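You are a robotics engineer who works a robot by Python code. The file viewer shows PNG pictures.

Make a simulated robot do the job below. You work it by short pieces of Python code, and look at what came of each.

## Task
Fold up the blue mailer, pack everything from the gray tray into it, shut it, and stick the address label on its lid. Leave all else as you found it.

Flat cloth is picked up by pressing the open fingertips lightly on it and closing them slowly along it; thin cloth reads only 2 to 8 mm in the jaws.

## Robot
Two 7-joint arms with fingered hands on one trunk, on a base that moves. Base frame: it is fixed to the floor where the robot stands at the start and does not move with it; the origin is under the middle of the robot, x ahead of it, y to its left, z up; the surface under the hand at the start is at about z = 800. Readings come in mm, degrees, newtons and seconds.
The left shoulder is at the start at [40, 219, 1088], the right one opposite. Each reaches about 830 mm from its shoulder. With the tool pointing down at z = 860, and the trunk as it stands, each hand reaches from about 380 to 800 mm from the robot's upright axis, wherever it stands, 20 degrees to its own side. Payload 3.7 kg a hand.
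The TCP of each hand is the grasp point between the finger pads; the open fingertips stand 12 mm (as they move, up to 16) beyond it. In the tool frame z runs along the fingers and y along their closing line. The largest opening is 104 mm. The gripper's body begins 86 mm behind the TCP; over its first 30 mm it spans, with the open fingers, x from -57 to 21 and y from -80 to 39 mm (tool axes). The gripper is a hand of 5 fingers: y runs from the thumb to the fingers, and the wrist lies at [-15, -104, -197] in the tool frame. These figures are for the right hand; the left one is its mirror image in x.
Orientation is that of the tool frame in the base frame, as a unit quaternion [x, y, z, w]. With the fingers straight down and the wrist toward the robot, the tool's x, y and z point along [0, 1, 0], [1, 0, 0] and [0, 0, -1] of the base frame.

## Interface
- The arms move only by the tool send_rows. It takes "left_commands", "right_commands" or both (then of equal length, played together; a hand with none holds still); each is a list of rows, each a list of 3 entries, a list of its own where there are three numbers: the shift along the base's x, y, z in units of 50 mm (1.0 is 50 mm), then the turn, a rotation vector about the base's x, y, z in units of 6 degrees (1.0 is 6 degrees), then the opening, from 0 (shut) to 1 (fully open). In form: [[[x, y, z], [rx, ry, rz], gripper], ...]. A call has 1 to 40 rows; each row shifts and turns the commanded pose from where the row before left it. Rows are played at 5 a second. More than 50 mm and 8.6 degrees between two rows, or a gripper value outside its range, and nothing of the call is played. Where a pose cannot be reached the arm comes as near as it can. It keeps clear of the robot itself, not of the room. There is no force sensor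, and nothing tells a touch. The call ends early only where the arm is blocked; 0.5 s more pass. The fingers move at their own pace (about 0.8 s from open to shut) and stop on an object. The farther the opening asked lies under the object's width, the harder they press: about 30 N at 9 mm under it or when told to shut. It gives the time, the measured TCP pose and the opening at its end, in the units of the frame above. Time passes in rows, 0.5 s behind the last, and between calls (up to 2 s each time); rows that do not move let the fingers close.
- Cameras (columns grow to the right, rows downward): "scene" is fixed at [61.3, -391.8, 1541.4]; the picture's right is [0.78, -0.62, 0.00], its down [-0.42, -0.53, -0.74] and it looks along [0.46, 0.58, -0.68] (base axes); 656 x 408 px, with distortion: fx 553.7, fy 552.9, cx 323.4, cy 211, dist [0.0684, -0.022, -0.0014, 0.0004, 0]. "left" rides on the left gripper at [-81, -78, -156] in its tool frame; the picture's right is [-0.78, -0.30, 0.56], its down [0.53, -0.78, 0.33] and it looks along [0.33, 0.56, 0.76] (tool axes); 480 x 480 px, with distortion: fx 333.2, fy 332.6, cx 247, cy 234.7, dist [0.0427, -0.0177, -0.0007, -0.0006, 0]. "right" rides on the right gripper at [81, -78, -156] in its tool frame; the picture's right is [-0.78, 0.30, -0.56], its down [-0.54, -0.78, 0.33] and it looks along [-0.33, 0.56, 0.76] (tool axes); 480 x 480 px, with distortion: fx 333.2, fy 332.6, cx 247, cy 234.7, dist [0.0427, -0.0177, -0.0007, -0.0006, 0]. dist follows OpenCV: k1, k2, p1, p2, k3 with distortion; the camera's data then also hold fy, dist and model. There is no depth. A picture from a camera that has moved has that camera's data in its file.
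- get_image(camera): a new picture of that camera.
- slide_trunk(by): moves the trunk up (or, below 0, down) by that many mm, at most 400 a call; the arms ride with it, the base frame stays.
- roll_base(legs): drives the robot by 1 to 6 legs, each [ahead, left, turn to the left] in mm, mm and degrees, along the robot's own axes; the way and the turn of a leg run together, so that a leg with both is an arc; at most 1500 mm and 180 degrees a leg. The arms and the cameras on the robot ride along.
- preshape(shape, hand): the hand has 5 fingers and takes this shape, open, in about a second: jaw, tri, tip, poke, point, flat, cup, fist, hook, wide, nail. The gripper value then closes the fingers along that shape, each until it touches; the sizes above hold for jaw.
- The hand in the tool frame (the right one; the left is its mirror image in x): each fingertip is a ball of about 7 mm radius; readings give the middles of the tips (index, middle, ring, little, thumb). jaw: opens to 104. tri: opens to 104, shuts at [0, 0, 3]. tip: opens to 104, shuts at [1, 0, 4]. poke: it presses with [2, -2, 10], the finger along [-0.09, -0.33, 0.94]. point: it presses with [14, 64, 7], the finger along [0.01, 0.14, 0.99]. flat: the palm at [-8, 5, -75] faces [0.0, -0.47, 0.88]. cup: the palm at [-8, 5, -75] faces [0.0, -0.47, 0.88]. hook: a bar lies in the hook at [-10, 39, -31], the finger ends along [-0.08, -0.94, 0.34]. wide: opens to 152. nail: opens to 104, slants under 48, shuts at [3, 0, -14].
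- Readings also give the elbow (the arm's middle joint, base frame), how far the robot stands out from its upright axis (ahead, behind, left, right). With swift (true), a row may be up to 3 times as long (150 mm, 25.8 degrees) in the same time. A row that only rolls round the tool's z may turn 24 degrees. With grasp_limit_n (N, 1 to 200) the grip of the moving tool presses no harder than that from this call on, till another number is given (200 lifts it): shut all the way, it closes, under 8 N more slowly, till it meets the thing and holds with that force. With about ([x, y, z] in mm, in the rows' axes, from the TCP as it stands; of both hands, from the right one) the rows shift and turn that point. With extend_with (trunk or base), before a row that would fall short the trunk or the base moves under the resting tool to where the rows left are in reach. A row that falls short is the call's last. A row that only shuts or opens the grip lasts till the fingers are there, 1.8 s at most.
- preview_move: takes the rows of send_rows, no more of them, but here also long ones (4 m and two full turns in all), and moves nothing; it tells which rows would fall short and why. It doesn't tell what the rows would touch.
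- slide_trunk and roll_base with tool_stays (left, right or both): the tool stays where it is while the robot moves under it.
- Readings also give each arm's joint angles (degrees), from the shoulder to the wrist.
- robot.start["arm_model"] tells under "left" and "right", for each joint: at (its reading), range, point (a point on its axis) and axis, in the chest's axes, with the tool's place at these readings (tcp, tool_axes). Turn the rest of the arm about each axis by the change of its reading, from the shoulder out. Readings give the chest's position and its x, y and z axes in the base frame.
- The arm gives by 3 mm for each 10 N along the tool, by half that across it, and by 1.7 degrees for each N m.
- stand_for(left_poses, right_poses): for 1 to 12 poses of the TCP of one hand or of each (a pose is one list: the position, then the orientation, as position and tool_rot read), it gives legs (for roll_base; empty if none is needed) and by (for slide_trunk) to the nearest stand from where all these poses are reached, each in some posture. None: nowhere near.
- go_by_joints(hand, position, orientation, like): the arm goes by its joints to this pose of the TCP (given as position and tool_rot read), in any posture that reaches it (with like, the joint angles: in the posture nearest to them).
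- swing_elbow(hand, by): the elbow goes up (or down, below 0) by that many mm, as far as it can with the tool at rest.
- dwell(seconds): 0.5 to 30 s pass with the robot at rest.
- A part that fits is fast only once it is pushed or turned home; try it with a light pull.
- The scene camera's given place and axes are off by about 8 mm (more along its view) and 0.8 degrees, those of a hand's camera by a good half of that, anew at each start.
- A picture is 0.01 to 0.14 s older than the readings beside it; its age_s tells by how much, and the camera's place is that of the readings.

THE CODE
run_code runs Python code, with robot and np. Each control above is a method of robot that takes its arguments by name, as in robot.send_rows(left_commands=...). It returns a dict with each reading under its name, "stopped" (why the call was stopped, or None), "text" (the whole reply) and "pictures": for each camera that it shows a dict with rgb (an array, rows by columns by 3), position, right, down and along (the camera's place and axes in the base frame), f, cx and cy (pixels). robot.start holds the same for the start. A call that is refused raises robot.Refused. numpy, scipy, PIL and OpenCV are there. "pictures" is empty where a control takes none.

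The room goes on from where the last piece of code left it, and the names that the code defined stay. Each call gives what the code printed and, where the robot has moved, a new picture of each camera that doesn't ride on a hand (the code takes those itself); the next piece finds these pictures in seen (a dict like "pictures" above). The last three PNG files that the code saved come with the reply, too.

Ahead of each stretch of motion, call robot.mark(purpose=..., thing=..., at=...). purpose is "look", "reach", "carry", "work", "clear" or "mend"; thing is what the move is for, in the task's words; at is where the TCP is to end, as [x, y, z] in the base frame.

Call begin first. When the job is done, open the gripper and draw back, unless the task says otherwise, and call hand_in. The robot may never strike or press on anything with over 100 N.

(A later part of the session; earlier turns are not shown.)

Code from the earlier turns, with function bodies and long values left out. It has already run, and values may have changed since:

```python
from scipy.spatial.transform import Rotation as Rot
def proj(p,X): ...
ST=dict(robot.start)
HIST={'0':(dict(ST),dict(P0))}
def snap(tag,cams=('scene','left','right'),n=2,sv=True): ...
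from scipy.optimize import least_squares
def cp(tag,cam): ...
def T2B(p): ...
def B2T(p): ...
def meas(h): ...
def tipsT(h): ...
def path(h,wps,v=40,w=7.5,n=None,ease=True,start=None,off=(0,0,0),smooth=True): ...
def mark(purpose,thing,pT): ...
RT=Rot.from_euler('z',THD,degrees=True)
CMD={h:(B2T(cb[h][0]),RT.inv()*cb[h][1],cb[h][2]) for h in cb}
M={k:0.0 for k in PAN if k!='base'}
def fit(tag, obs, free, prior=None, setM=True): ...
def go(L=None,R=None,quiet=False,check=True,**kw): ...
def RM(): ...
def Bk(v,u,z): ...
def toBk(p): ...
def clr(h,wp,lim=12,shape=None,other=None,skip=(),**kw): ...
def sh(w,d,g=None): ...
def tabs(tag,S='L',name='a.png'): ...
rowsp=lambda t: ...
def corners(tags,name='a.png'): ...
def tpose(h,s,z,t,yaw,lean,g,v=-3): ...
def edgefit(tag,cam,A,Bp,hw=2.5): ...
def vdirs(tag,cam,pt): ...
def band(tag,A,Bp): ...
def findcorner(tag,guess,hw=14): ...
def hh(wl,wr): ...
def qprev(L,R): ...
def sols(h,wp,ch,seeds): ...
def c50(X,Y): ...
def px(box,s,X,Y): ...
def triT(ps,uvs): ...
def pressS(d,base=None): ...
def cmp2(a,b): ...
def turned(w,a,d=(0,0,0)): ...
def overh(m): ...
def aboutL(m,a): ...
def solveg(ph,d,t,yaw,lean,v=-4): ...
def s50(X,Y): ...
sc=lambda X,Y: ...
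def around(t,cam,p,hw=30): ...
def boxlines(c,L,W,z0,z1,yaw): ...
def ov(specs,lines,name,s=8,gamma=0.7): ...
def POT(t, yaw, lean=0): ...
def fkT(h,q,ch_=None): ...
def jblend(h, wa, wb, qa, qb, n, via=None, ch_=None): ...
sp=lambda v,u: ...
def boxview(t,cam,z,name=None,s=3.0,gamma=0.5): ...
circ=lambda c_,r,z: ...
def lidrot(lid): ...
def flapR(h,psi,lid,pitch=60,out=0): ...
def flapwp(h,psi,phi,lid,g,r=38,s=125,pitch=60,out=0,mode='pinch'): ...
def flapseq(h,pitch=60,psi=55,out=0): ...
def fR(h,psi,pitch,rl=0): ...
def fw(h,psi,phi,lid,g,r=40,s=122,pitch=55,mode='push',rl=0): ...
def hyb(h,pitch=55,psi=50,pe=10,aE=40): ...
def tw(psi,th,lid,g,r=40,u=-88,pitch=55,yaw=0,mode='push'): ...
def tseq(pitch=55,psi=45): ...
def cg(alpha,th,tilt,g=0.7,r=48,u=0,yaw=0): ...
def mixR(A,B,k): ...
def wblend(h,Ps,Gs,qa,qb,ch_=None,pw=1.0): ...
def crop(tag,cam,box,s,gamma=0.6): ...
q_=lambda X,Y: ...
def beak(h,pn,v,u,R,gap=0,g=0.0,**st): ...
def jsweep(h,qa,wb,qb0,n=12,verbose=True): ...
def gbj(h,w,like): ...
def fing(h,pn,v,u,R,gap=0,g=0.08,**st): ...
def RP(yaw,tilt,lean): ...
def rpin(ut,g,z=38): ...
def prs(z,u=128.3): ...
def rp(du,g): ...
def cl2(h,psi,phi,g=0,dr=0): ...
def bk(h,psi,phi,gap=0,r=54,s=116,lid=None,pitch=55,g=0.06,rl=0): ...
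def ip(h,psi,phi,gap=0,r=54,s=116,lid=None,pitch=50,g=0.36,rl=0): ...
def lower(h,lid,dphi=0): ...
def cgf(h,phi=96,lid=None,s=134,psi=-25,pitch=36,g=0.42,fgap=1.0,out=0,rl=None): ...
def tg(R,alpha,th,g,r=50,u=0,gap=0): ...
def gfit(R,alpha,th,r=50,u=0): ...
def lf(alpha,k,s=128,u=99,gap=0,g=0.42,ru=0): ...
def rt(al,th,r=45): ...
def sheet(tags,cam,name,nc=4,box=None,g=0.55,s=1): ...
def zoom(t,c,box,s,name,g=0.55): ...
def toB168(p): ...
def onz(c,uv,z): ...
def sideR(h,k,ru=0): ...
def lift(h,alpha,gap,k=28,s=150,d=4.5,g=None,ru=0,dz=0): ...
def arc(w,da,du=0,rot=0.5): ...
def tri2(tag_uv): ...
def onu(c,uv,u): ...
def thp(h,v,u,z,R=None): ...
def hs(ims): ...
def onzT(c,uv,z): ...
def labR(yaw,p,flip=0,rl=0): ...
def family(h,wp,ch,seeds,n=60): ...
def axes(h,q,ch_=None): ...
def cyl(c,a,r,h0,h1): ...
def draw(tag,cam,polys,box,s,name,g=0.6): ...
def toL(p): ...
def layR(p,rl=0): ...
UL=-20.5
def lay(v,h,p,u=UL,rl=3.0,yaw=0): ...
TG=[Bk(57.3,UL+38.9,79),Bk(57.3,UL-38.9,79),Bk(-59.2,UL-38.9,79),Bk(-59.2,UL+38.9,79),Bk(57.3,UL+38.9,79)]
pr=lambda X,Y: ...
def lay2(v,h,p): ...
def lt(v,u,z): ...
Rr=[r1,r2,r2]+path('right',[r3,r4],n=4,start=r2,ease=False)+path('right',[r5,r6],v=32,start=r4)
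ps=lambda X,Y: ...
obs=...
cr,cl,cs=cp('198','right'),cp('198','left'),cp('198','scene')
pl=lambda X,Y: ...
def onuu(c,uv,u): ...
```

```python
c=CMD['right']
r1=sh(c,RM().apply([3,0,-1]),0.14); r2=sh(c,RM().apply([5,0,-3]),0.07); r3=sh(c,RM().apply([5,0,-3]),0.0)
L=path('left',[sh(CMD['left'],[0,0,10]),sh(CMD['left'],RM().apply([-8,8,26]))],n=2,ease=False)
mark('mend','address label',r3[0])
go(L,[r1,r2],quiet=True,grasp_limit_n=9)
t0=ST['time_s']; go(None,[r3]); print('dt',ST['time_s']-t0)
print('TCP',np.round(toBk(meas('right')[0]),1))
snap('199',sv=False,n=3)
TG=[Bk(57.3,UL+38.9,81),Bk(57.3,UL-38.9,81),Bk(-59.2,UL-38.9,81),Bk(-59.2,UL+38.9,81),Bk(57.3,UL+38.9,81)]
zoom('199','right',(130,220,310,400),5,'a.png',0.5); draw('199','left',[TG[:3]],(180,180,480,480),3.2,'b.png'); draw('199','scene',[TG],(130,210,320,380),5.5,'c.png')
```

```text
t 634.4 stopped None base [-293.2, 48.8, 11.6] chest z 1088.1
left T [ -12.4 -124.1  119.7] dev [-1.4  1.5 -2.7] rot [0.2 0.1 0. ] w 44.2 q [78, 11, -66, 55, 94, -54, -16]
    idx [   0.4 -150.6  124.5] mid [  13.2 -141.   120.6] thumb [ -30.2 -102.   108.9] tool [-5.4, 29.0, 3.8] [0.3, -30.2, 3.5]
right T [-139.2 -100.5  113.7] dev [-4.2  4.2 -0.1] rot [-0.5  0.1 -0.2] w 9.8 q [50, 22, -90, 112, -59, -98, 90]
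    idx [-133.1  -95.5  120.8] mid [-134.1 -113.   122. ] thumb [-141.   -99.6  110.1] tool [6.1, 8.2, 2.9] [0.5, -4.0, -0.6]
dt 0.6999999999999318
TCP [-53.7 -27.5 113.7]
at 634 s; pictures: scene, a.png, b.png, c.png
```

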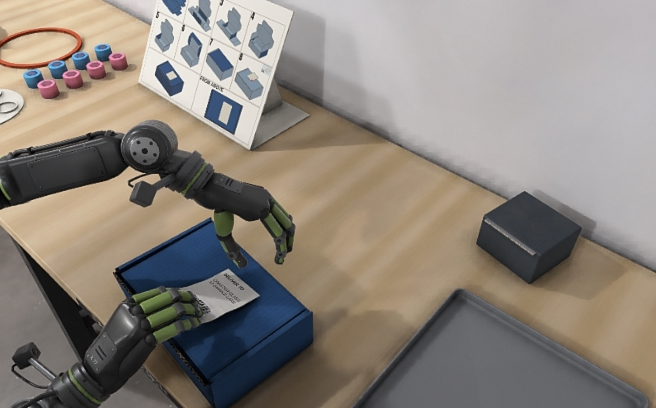

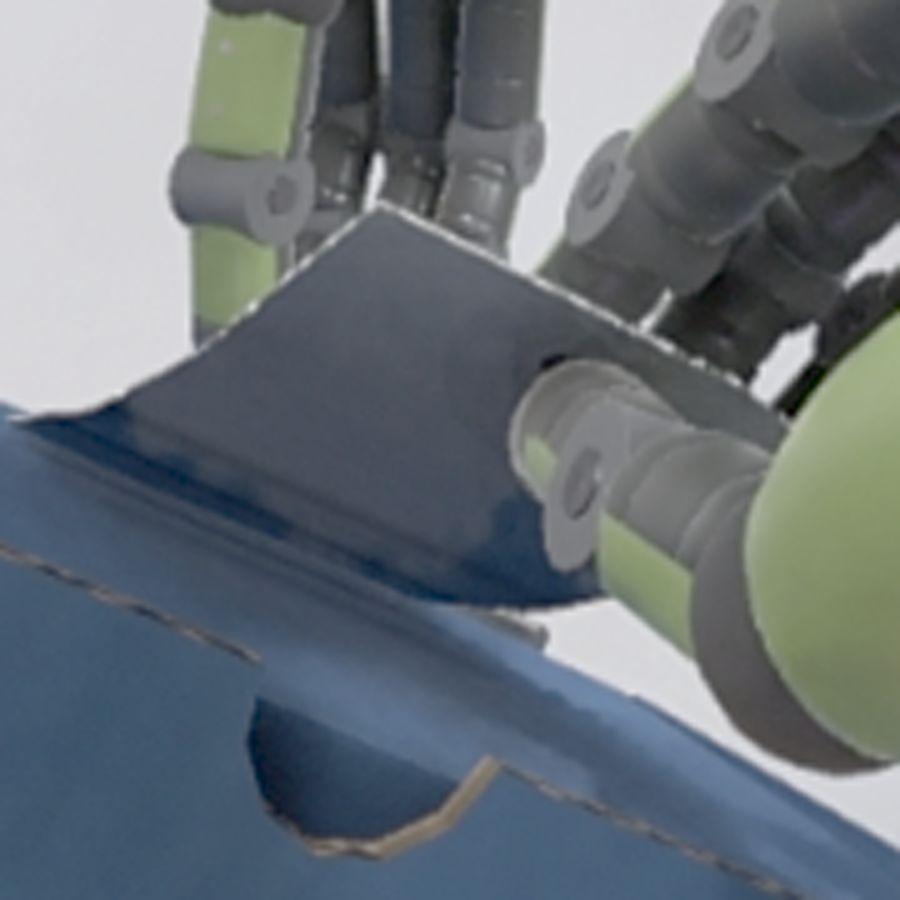

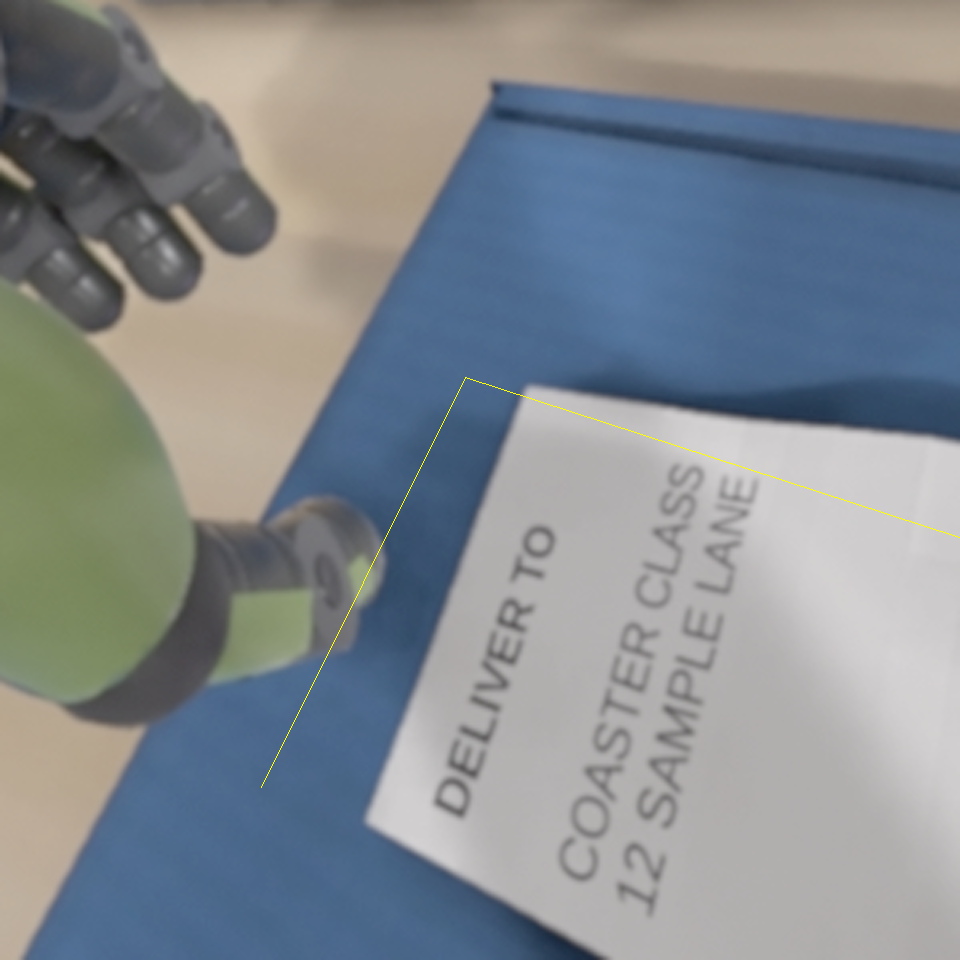

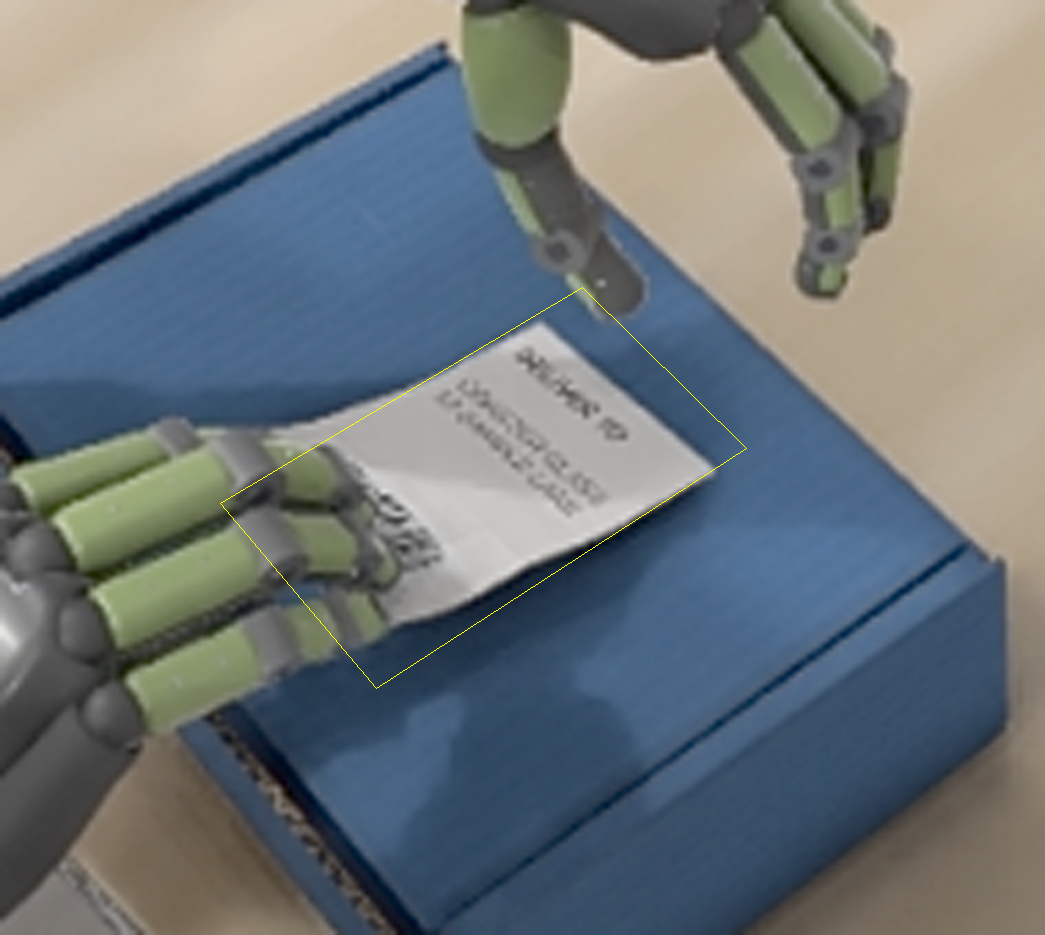

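```python
cr,cl,cs=cp('199','right'),cp('199','left'),cp('199','scene'); ps=lambda X,Y: px((130,210),5.5,X,Y)
FL,r1_=triT([cl,cs],[pl(365,822),ps(541,321)]); FR,r2_=triT([cl,cs],[pl(526,385),ps(716,470)])
a,b=toBk(FL),toBk(FR); psi=np.degrees(np.arctan2(b[0]-a[0],a[1]-b[1])); print(np.round(a,1),np.round(b,1),'yaw',psi,r1_,r2_)
p=toBk(meas('right')[0]); d=(a+b)/2-p; d=Rot.from_euler('z',-psi,degrees=True).apply(d); d[0]+=3.2
tgt=np.array([57.3-d[0],UL-d[1],102.0]); print('TCP now',np.round(p,1),'target',np.round(tgt,1))
c=CMD['right']; Rn=Rot.from_euler('z',-psi,degrees=True)*c[1]; dd=RM().apply(tgt-p)
W=[(c[0]+dd*[0.6,0.7,0.2],mixR(c[1],Rn,0.7),0.0),(c[0]+dd,Rn,0.0)]
Rr=[c]+path('right',W,n=6)
print(clr('right',sh(Rr[-1],[-4.2,4.2,-1.5]),8))
mark('mend','address label',Rr[-1][0])
go(None,Rr)
print('TCP',np.round(toBk(meas('right')[0]),1))
snap('200',sv=False,n=3)
zoom('200','right',(130,220,310,400),5,'a.png',0.5); draw('200','left',[TG[:3]],(180,180,480,480),3.2,'b.png'); draw('200','scene',[TG],(130,210,320,380),5.5,'c.png')
```

```text
[39.6 14.3 82. ] [ 45.5 -61.2  82.1] yaw 4.516729034290561 [-0.2 -0.1 -0.5  0.5] [-0.2 -0.1 -0.3  0.3]
TCP now [-53.7 -27.5 113.7] target [-42.2 -16.9 102. ]
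front:th3 1, lid:th4 2, tuck:th3 4
t 636.2 stopped None base [-293.1, 48.8, 11.6] chest z 1088.6
left T [ -12.9 -123.4  121. ] dev [-1.9  2.3 -1.4] rot [0.2 0.1 0. ] w 44.2 q [78, 11, -66, 55, 94, -53, -16]
    idx [-1.000e-01 -1.498e+02  1.258e+02] mid [  12.6 -140.2  121.9] thumb [ -30.8 -101.3  110.2] tool [-5.4, 29.0, 3.8] [0.3, -30.2, 3.5]
right T [-126.8  -90.4  101.7] dev [-4.8  5.6 -0.4] rot [-0.2  0.2  0.1] w 6.7 q [46, 17, -87, 105, -61, -99, 89]
    idx [-120.4  -85.9  108.7] mid [-123.2 -101.6  110.3] thumb [-127.2  -88.9   98.8] tool [6.1, 8.1, 2.8] [1.2, -3.0, 0.3]
TCP [-43.  -15.6 101.7]
at 636 s; pictures: scene, a.png, b.png, c.png
```

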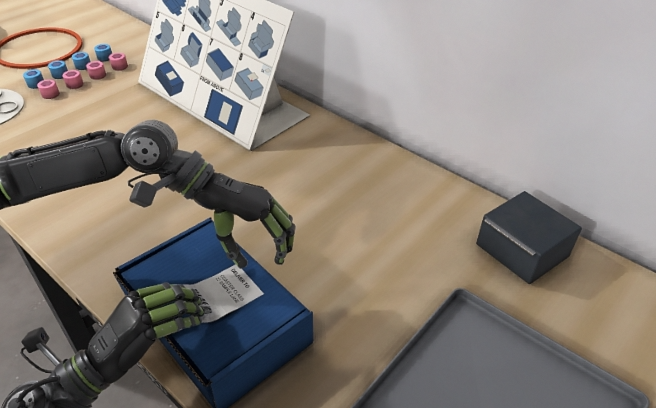

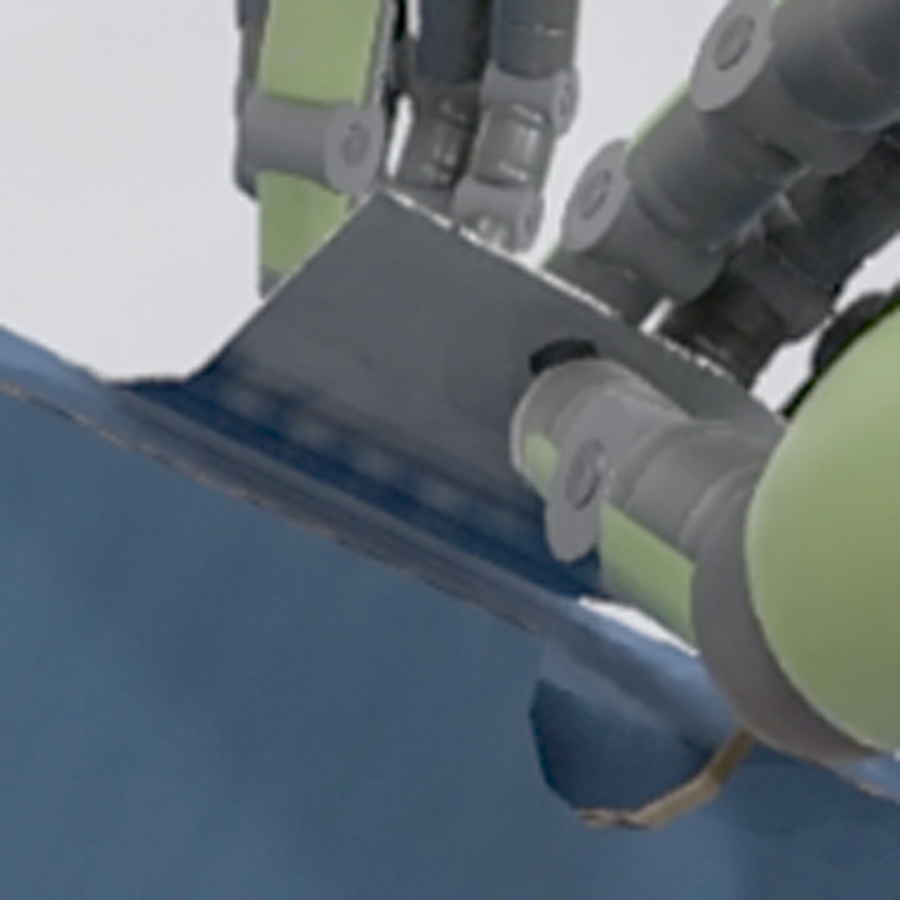

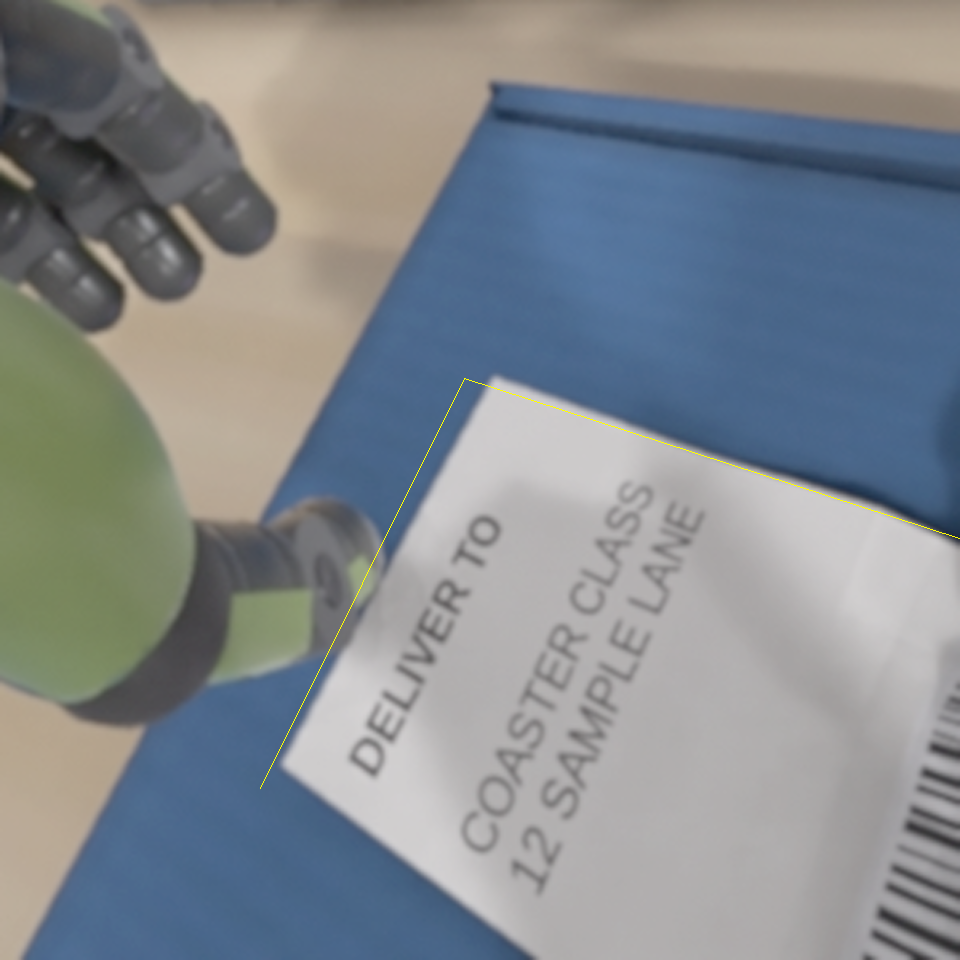

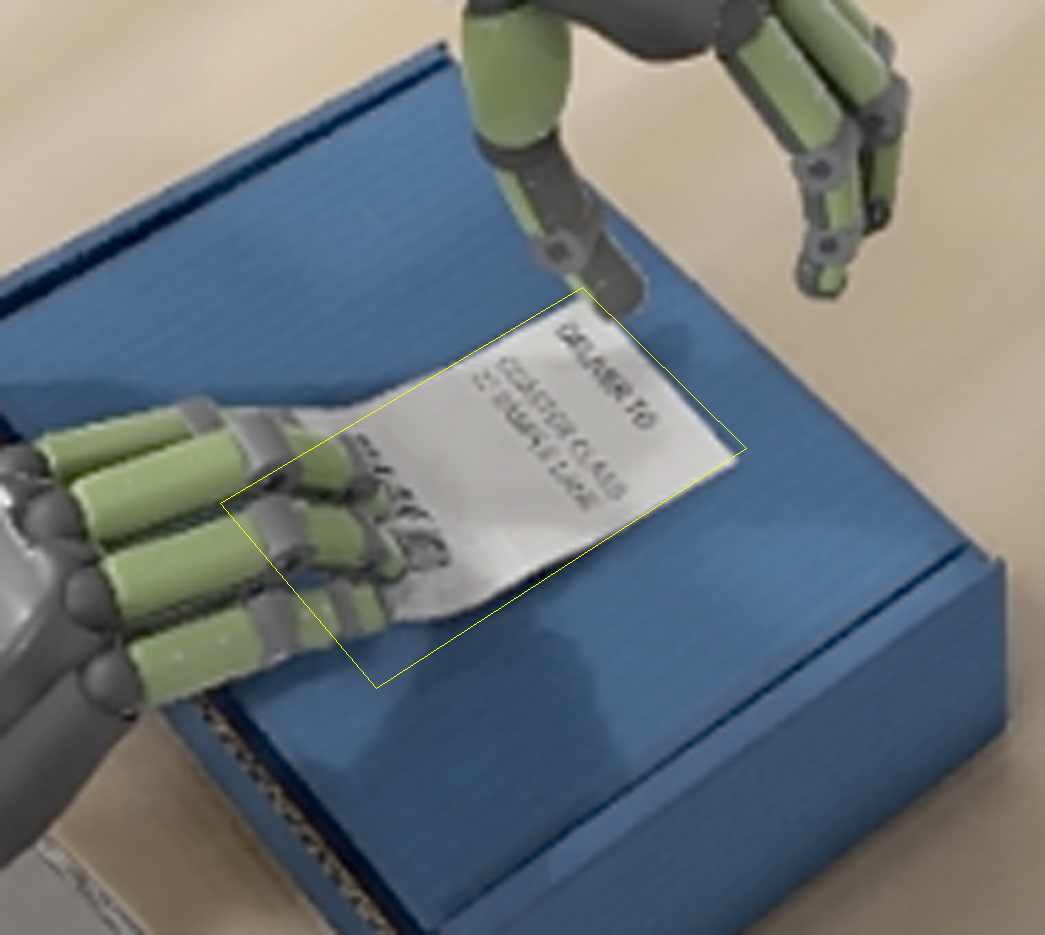

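```python
c=CMD['right']
w=(c[0]+RM().apply([6.3,-0.8,6]),Rot.from_euler('z',1.2,degrees=True)*c[1],0.0)
Rr=path('right',[w],n=4)
ocl=np.array([1.9,-2.3,1.8])
L=path('left',[lt(38,UL,100)],n=4)+path('left',[lt(38,UL,87.5)],n=3,start=lt(38,UL,100))
mark('work','address label',L[-1][0])
go(L,Rr)
print('left thumb',np.round(toBk(tipsT('left')[4]),1))
snap('201',sv=False,n=2)
mark('clear','address label',w[0])
t0=ST['time_s']; go(None,[sh(CMD['right'],[0,0,0],0.16)]); print('dt',ST['time_s']-t0)
snap('202',sv=False,n=3)
zoom('202','right',(130,220,310,400),5,'a.png',0.5); draw('202','left',[TG[:3]],(180,180,480,480),3.2,'b.png'); draw('202','scene',[TG],(130,210,320,380),5.5,'c.png')
```

```text
t 638.1 stopped None base [-293.1, 48.8, 11.6] chest z 1087.9
left T [ -28.9 -128.4  100.7] dev [-1.2  3.2  1.5] rot [0.2 0.2 0.1] w 44.2 q [76, 12, -67, 60, 91, -51, -12]
    idx [ -16.1 -154.8  105.5] mid [  -3.4 -145.2  101.6] thumb [ -46.9 -106.4   89.9] tool [-5.4, 29.0, 3.8] [0.3, -30.2, 3.5]
right T [-119.3  -93.7  107.5] dev [-3.3  4.  -0.6] rot [-0.3  0.3 -0.5] w 6.1 q [47, 18, -86, 106, -60, -97, 89]
    idx [-112.9  -89.1  114.5] mid [-114.3 -106.5  115.5] thumb [-119.7  -92.3  104.6] tool [6.1, 8.1, 2.8] [1.2, -3.0, 0.3]
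left thumb [ 38.5 -19.4  89.9]
t 639.0 stopped None base [-293.2, 48.8, 11.6] chest z 1087.8
left T [ -28.9 -128.7  100.7] dev [-1.1  3.   1.5] rot [0.3 0.2 0.1] w 44.2 q [76, 12, -67, 60, 91, -51, -12]
    idx [ -16.  -155.1  105.4] mid [  -3.3 -145.5  101.5] thumb [ -46.8 -106.6   90. ] tool [-5.4, 29.0, 3.8] [0.3, -30.2, 3.5]
right T [-119.2  -93.5  107.5] dev [-3.3  4.2 -0.6] rot [-0.3  0.3 -0.5] w 14.2 q [47, 18, -86, 106, -60, -97, 89]
    idx [-110.3  -90.2  118.4] mid [-113.  -107.3  119.6] thumb [-120.8  -92.4   98.9] tool [5.6, 12.7, 4.1] [0.4, -8.7, 1.2]
dt 0.8999999999999773
at 639 s; pictures: scene, a.png, b.png, c.png
```

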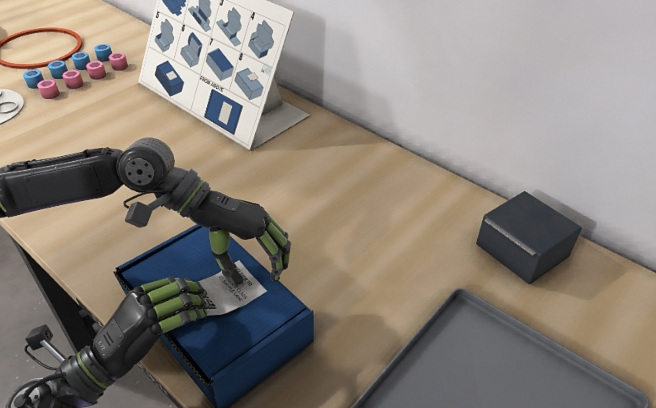

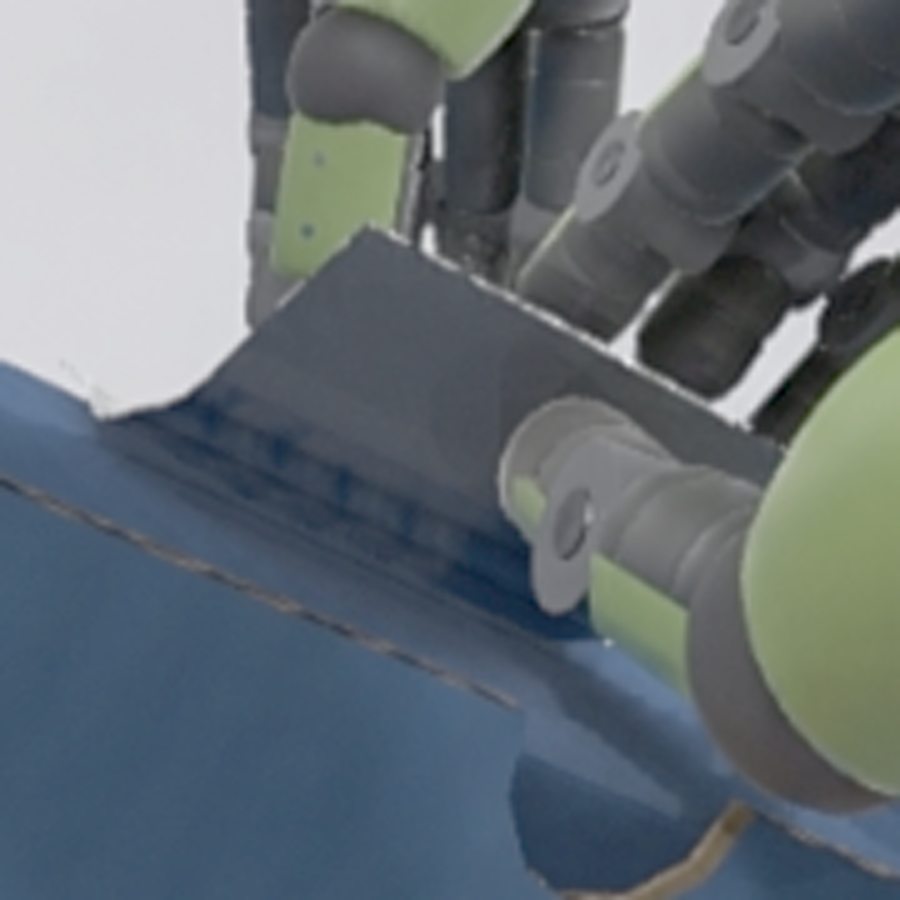

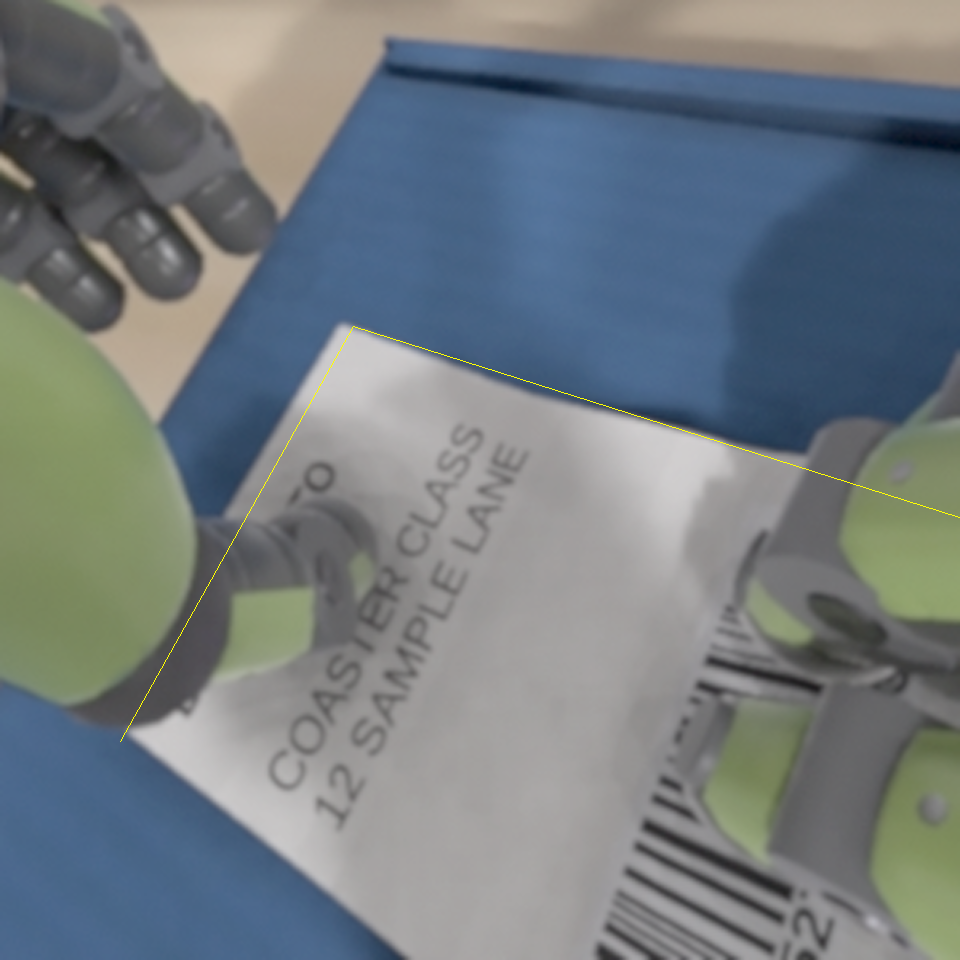

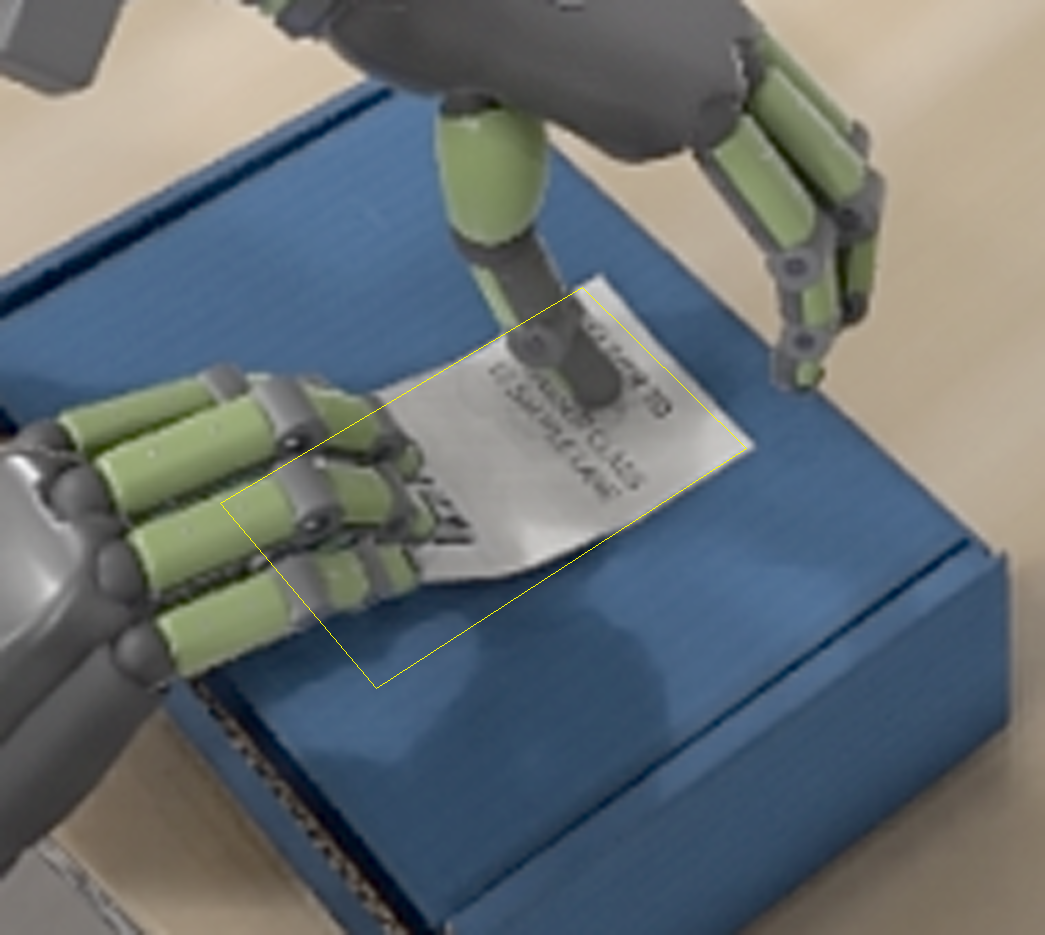

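```python
c=CMD['right']
w=sh(c,RM().apply([0,0,6]),0.28)
t0=ST['time_s']; go(None,[sh(c,RM().apply([0,0,3]),0.22),w,w,w]); print('dt',ST['time_s']-t0)
print('right thumb',np.round(toBk(tipsT('right')[4]),1))
snap('203',sv=False,n=3)
zoom('203','right',(130,240,310,420),5,'a.png',0.5); draw('203','left',[TG[:3]],(180,180,480,480),3.2,'b.png'); draw('203','scene',[TG],(130,210,320,380),5.5,'c.png')
```

```text
t 640.3 stopped None base [-293.2, 48.8, 11.6] chest z 1087.8
left T [ -29.1 -128.6  100.7] dev [-1.3  3.   1.5] rot [0.3 0.2 0.1] w 44.2 q [76, 12, -67, 60, 91, -51, -12]
    idx [ -16.2 -155.   105.4] mid [  -3.5 -145.4  101.5] thumb [ -47.  -106.5   90. ] tool [-5.4, 29.0, 3.8] [0.3, -30.2, 3.5]
right T [-119.1  -94.2  113.6] dev [-3.2  3.6 -0.5] rot [-0.3  0.4 -0.4] w 31.6 q [47, 18, -85, 106, -60, -97, 88]
    idx [-107.4  -91.8  132.3] mid [-110.8 -108.2  133.1] thumb [-124.4  -92.2   86.5] tool [5.5, 21.1, 4.3] [-0.4, -27.4, 3.7]
dt 1.2999999999999545
right thumb [-40.3 -17.1  86.5]
at 640 s; pictures: scene, a.png, b.png, c.png
```

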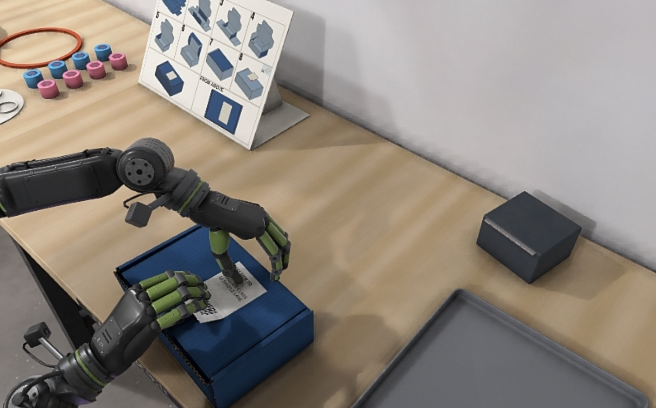

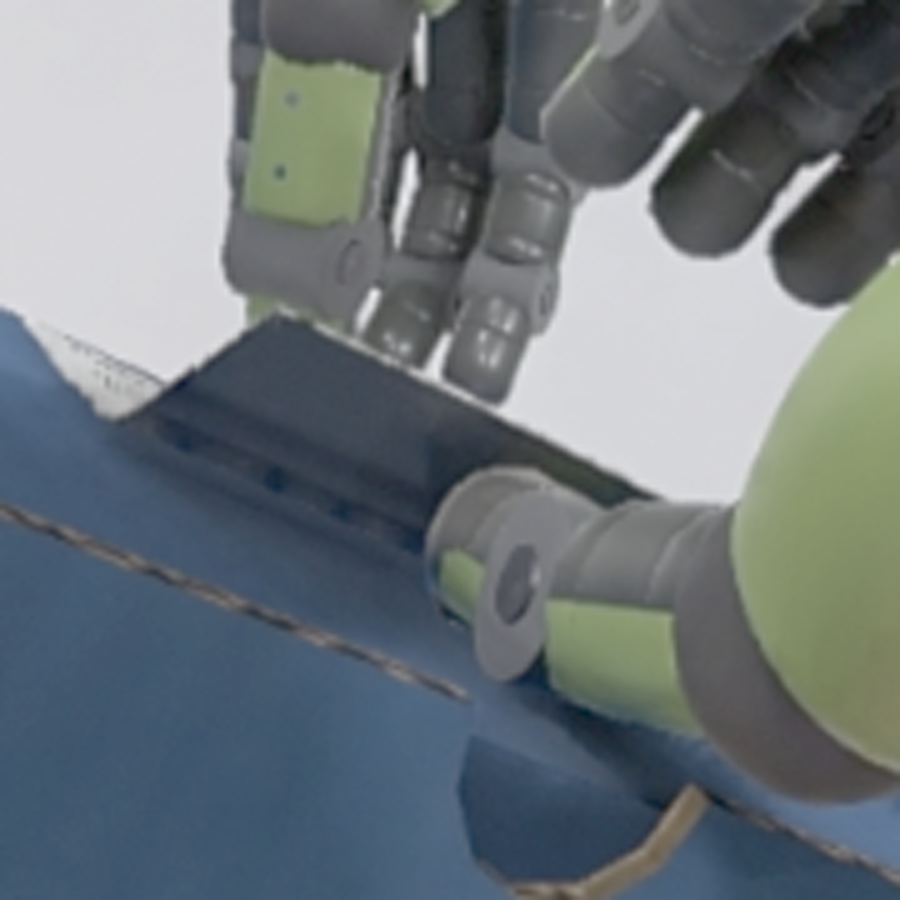

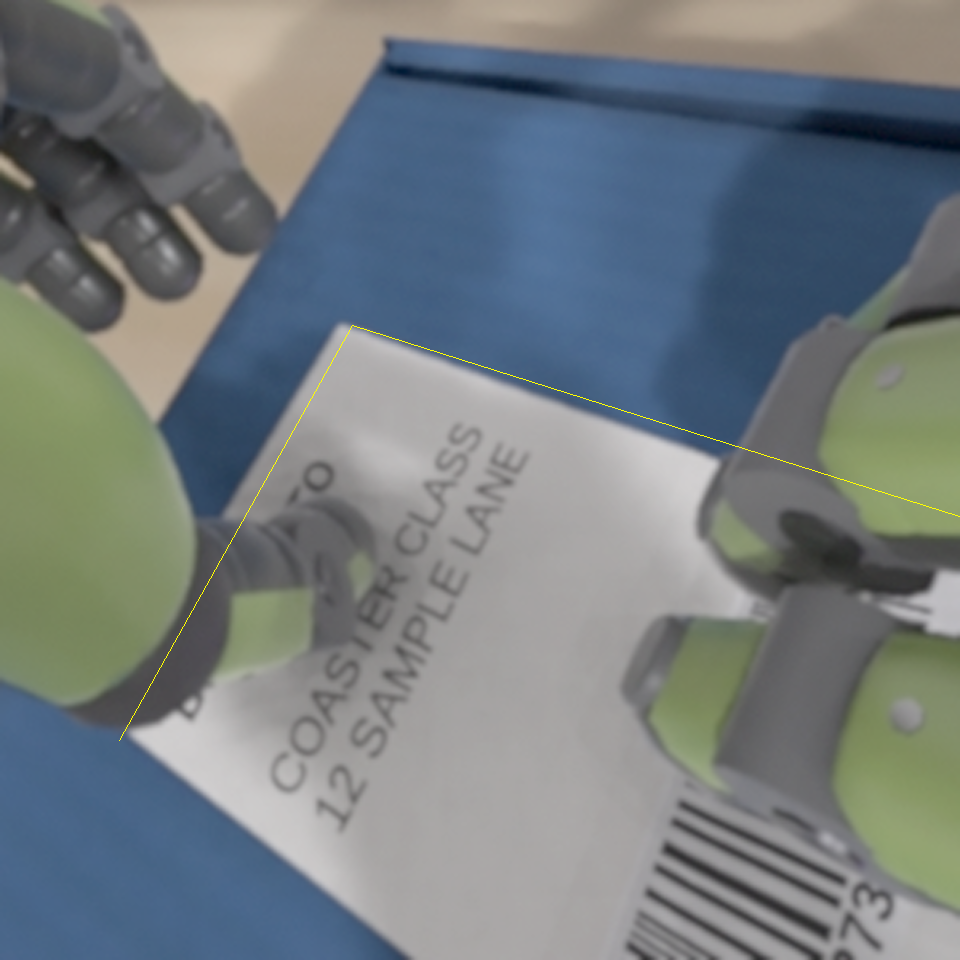

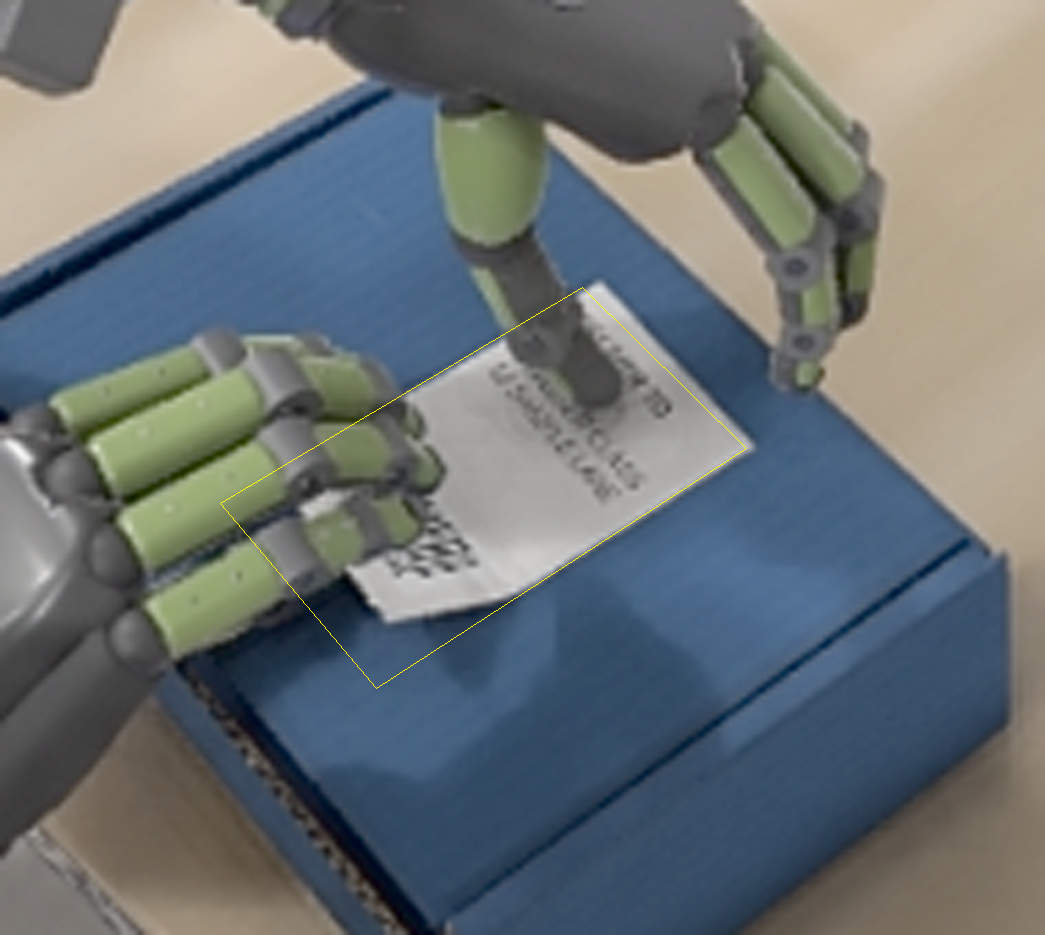

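```python
c=CMD['right']
go(None,path('right',[sh(c,RM().apply([-2,0,4])),sh(c,RM().apply([-10,0,6]))],n=3,ease=False))
print('right thumb',np.round(toBk(tipsT('right')[4]),1))
snap('204',sv=False,n=3)
zoom('204','right',(130,240,310,420),5,'a.png',0.5); draw('204','left',[TG[:3]],(180,180,480,480),3.2,'b.png'); draw('204','scene',[TG],(130,210,320,380),5.5,'c.png')
```

```text
t 641.4 stopped None base [-293.1, 48.8, 11.6] chest z 1087.8
left T [ -30.4 -128.4   99.8] dev [-2.6  3.2  0.6] rot [0.2 0.2 0.1] w 43.8 q [76, 12, -67, 60, 91, -51, -12]
    idx [ -17.5 -154.8  104.6] mid [  -4.8 -145.2  100.7] thumb [ -47.7 -106.8   89.5] tool [-5.4, 29.0, 3.8] [0.4, -29.4, 3.2]
right T [-130.6  -91.3  118.6] dev [-4.8  4.9 -1.5] rot [-0.3  0.2 -0.4] w 30.1 q [47, 18, -86, 109, -60, -98, 86]
    idx [-118.9  -89.   137.4] mid [-122.3 -105.4  138.1] thumb [-134.9  -89.    97.7] tool [5.5, 21.1, 4.3] [0.4, -21.3, 2.5]
right thumb [-51.1 -15.5  97.7]
at 641 s; pictures: scene, a.png, b.png, c.png
```

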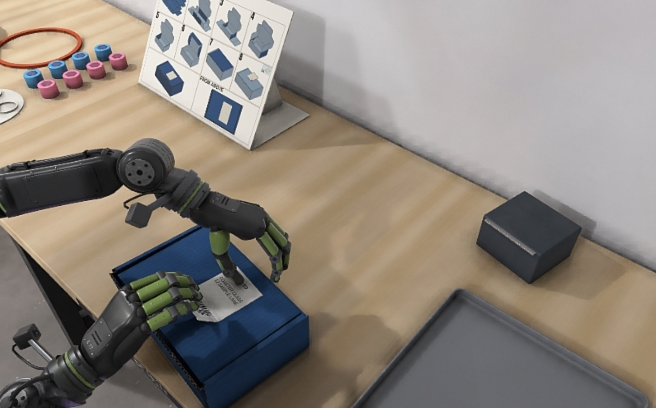

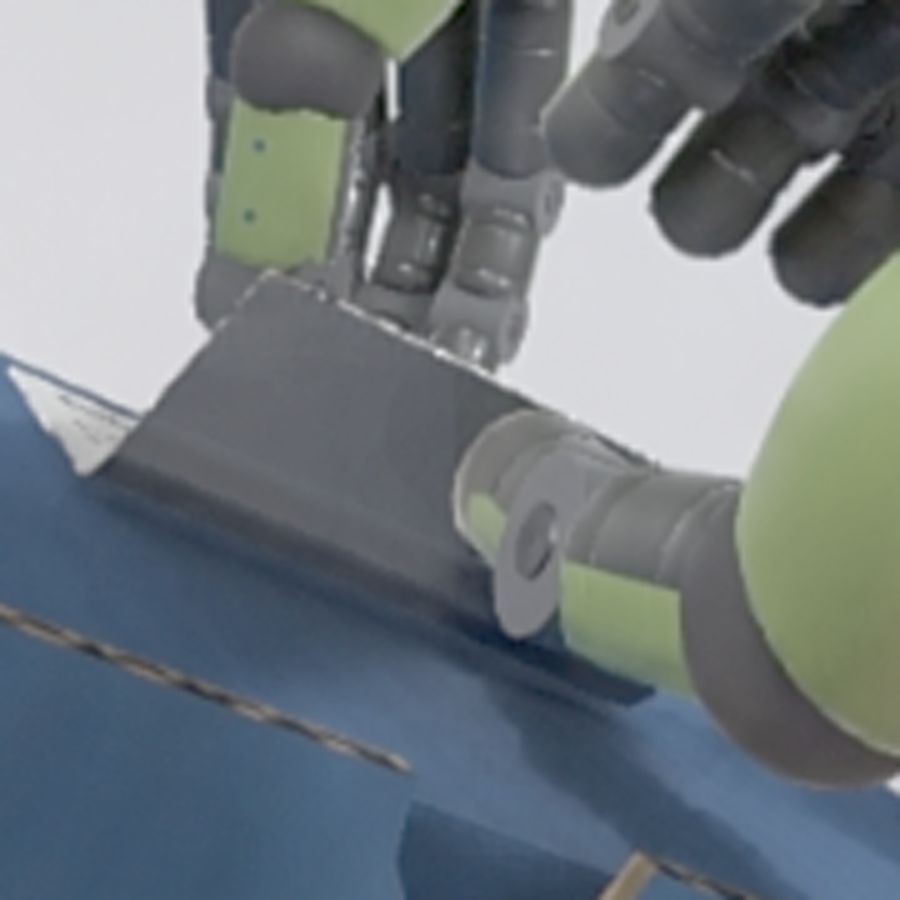

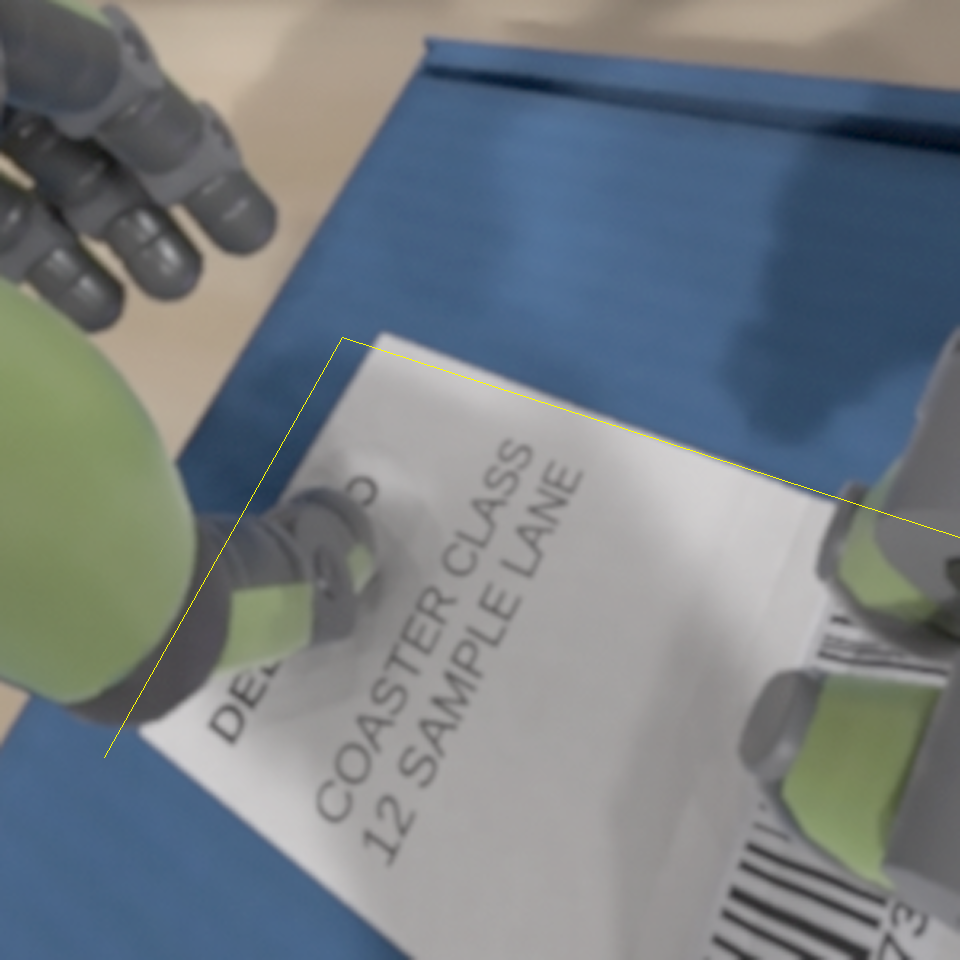

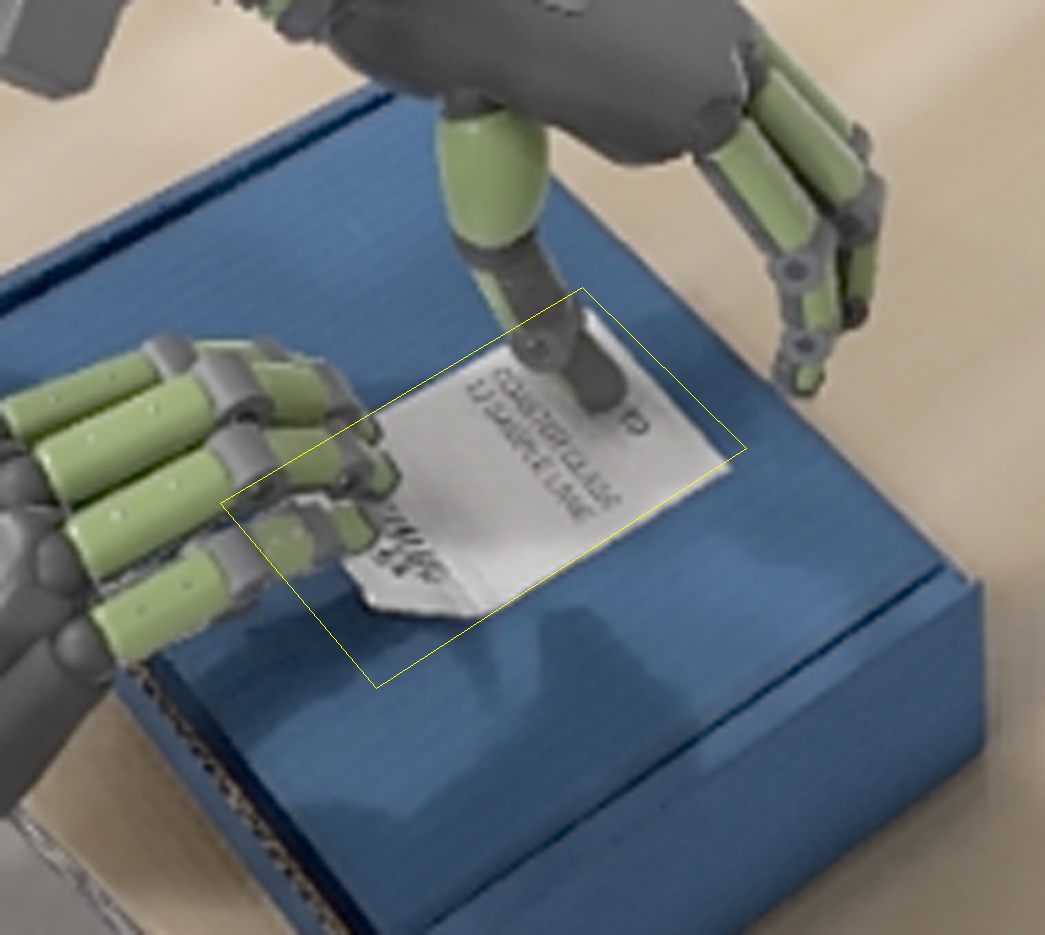

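```python
ps=lambda X,Y: px((130,210),5.5,X,Y)
res={}
for t,o in [('203',[('scene','sR',86.5,-132.5,ps(1008,722)),('scene','sR',86.5,-210,ps(1004,553)),('left','sR',86.5,-210,pl(387,40)),('right','front',-163.5,-11.5,px((130,240),5,698,790))]),('204',[('scene','sR',86.5,-132.5,ps(984,742)),('scene','sR',86.5,-210,ps(982,580)),('left','sR',86.5,-210,pl(428,40)),('right','front',-163.5,-11.5,px((130,240),5,642,856))])]:
    fit(t,o,['dv','du'])
    cr,cl,cs=cp(t,'right'),cp(t,'left'),cp(t,'scene')
    FRs={'203':(pl(342,322),ps(754,447)),'204':(pl(384,332),ps(732,467))}[t]
    x,r=triT([cl,cs],FRs); print('  FR',np.round(toBk(x),1),r)
    NL={'203':(283,312),'204':(270,272)}[t]; FO={'203':(112,420),'204':(85,475)}[t]
    print('  NL',onuu(cr,px((130,240),5,*NL),19),'fold',onuu(cr,px((130,240),5,*FO),19))
    NR={'203':ps(386,622),'204':ps(368,606)}[t]; FOr={'203':ps(508,597),'204':ps(482,617)}[t]
    print('  NR',onuu(cs,NR,-59),'foldR',onuu(cs,FOr,-59))
    s_=HIST[t][0]; p=B2T(s_['right_position']); R=RT.inv()*Rot.from_quat(s_['right_tool_rot']); print('  thumb',np.round(toBk(p+R.apply(s_['right_fingertips'][4])),1))
snap('205',sv=False,n=5)
zoom('205','right',(200,300,290,380),11,'a.png',0.6); zoom('205','left',(380,300,480,480),5,'b.png',0.7); zoom('205','scene',(160,270,240,335),13,'c.png',0.7)
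```

```text
{'dv': -80.1, 'du': -80.9} res [0.6 0.3 1.  4.7]
  FR [ 58.3 -60.7  80.1] [ 0.1  0.   0.2 -0.3]
  NL [-43.8  95.7] fold [-10.7  77.6]
  NR [-53.9 101.3] foldR [-20.5  81.2]
  thumb [-42.1 -17.9  86.5]
{'dv': -89.6, 'du': -80.2} res [0.5 1.3 5.2 5.3]
  FR [ 57.6 -62.8  81.3] [-0.1 -0.  -0.2  0.3]
  NL [-34.7 105.6] fold [-10.5  77.6]
  NR [-48.1 112.3] foldR [-19.5  81. ]
  thumb [-43.4 -15.6  97.7]
at 641 s; pictures: a.png, b.png, c.png
```

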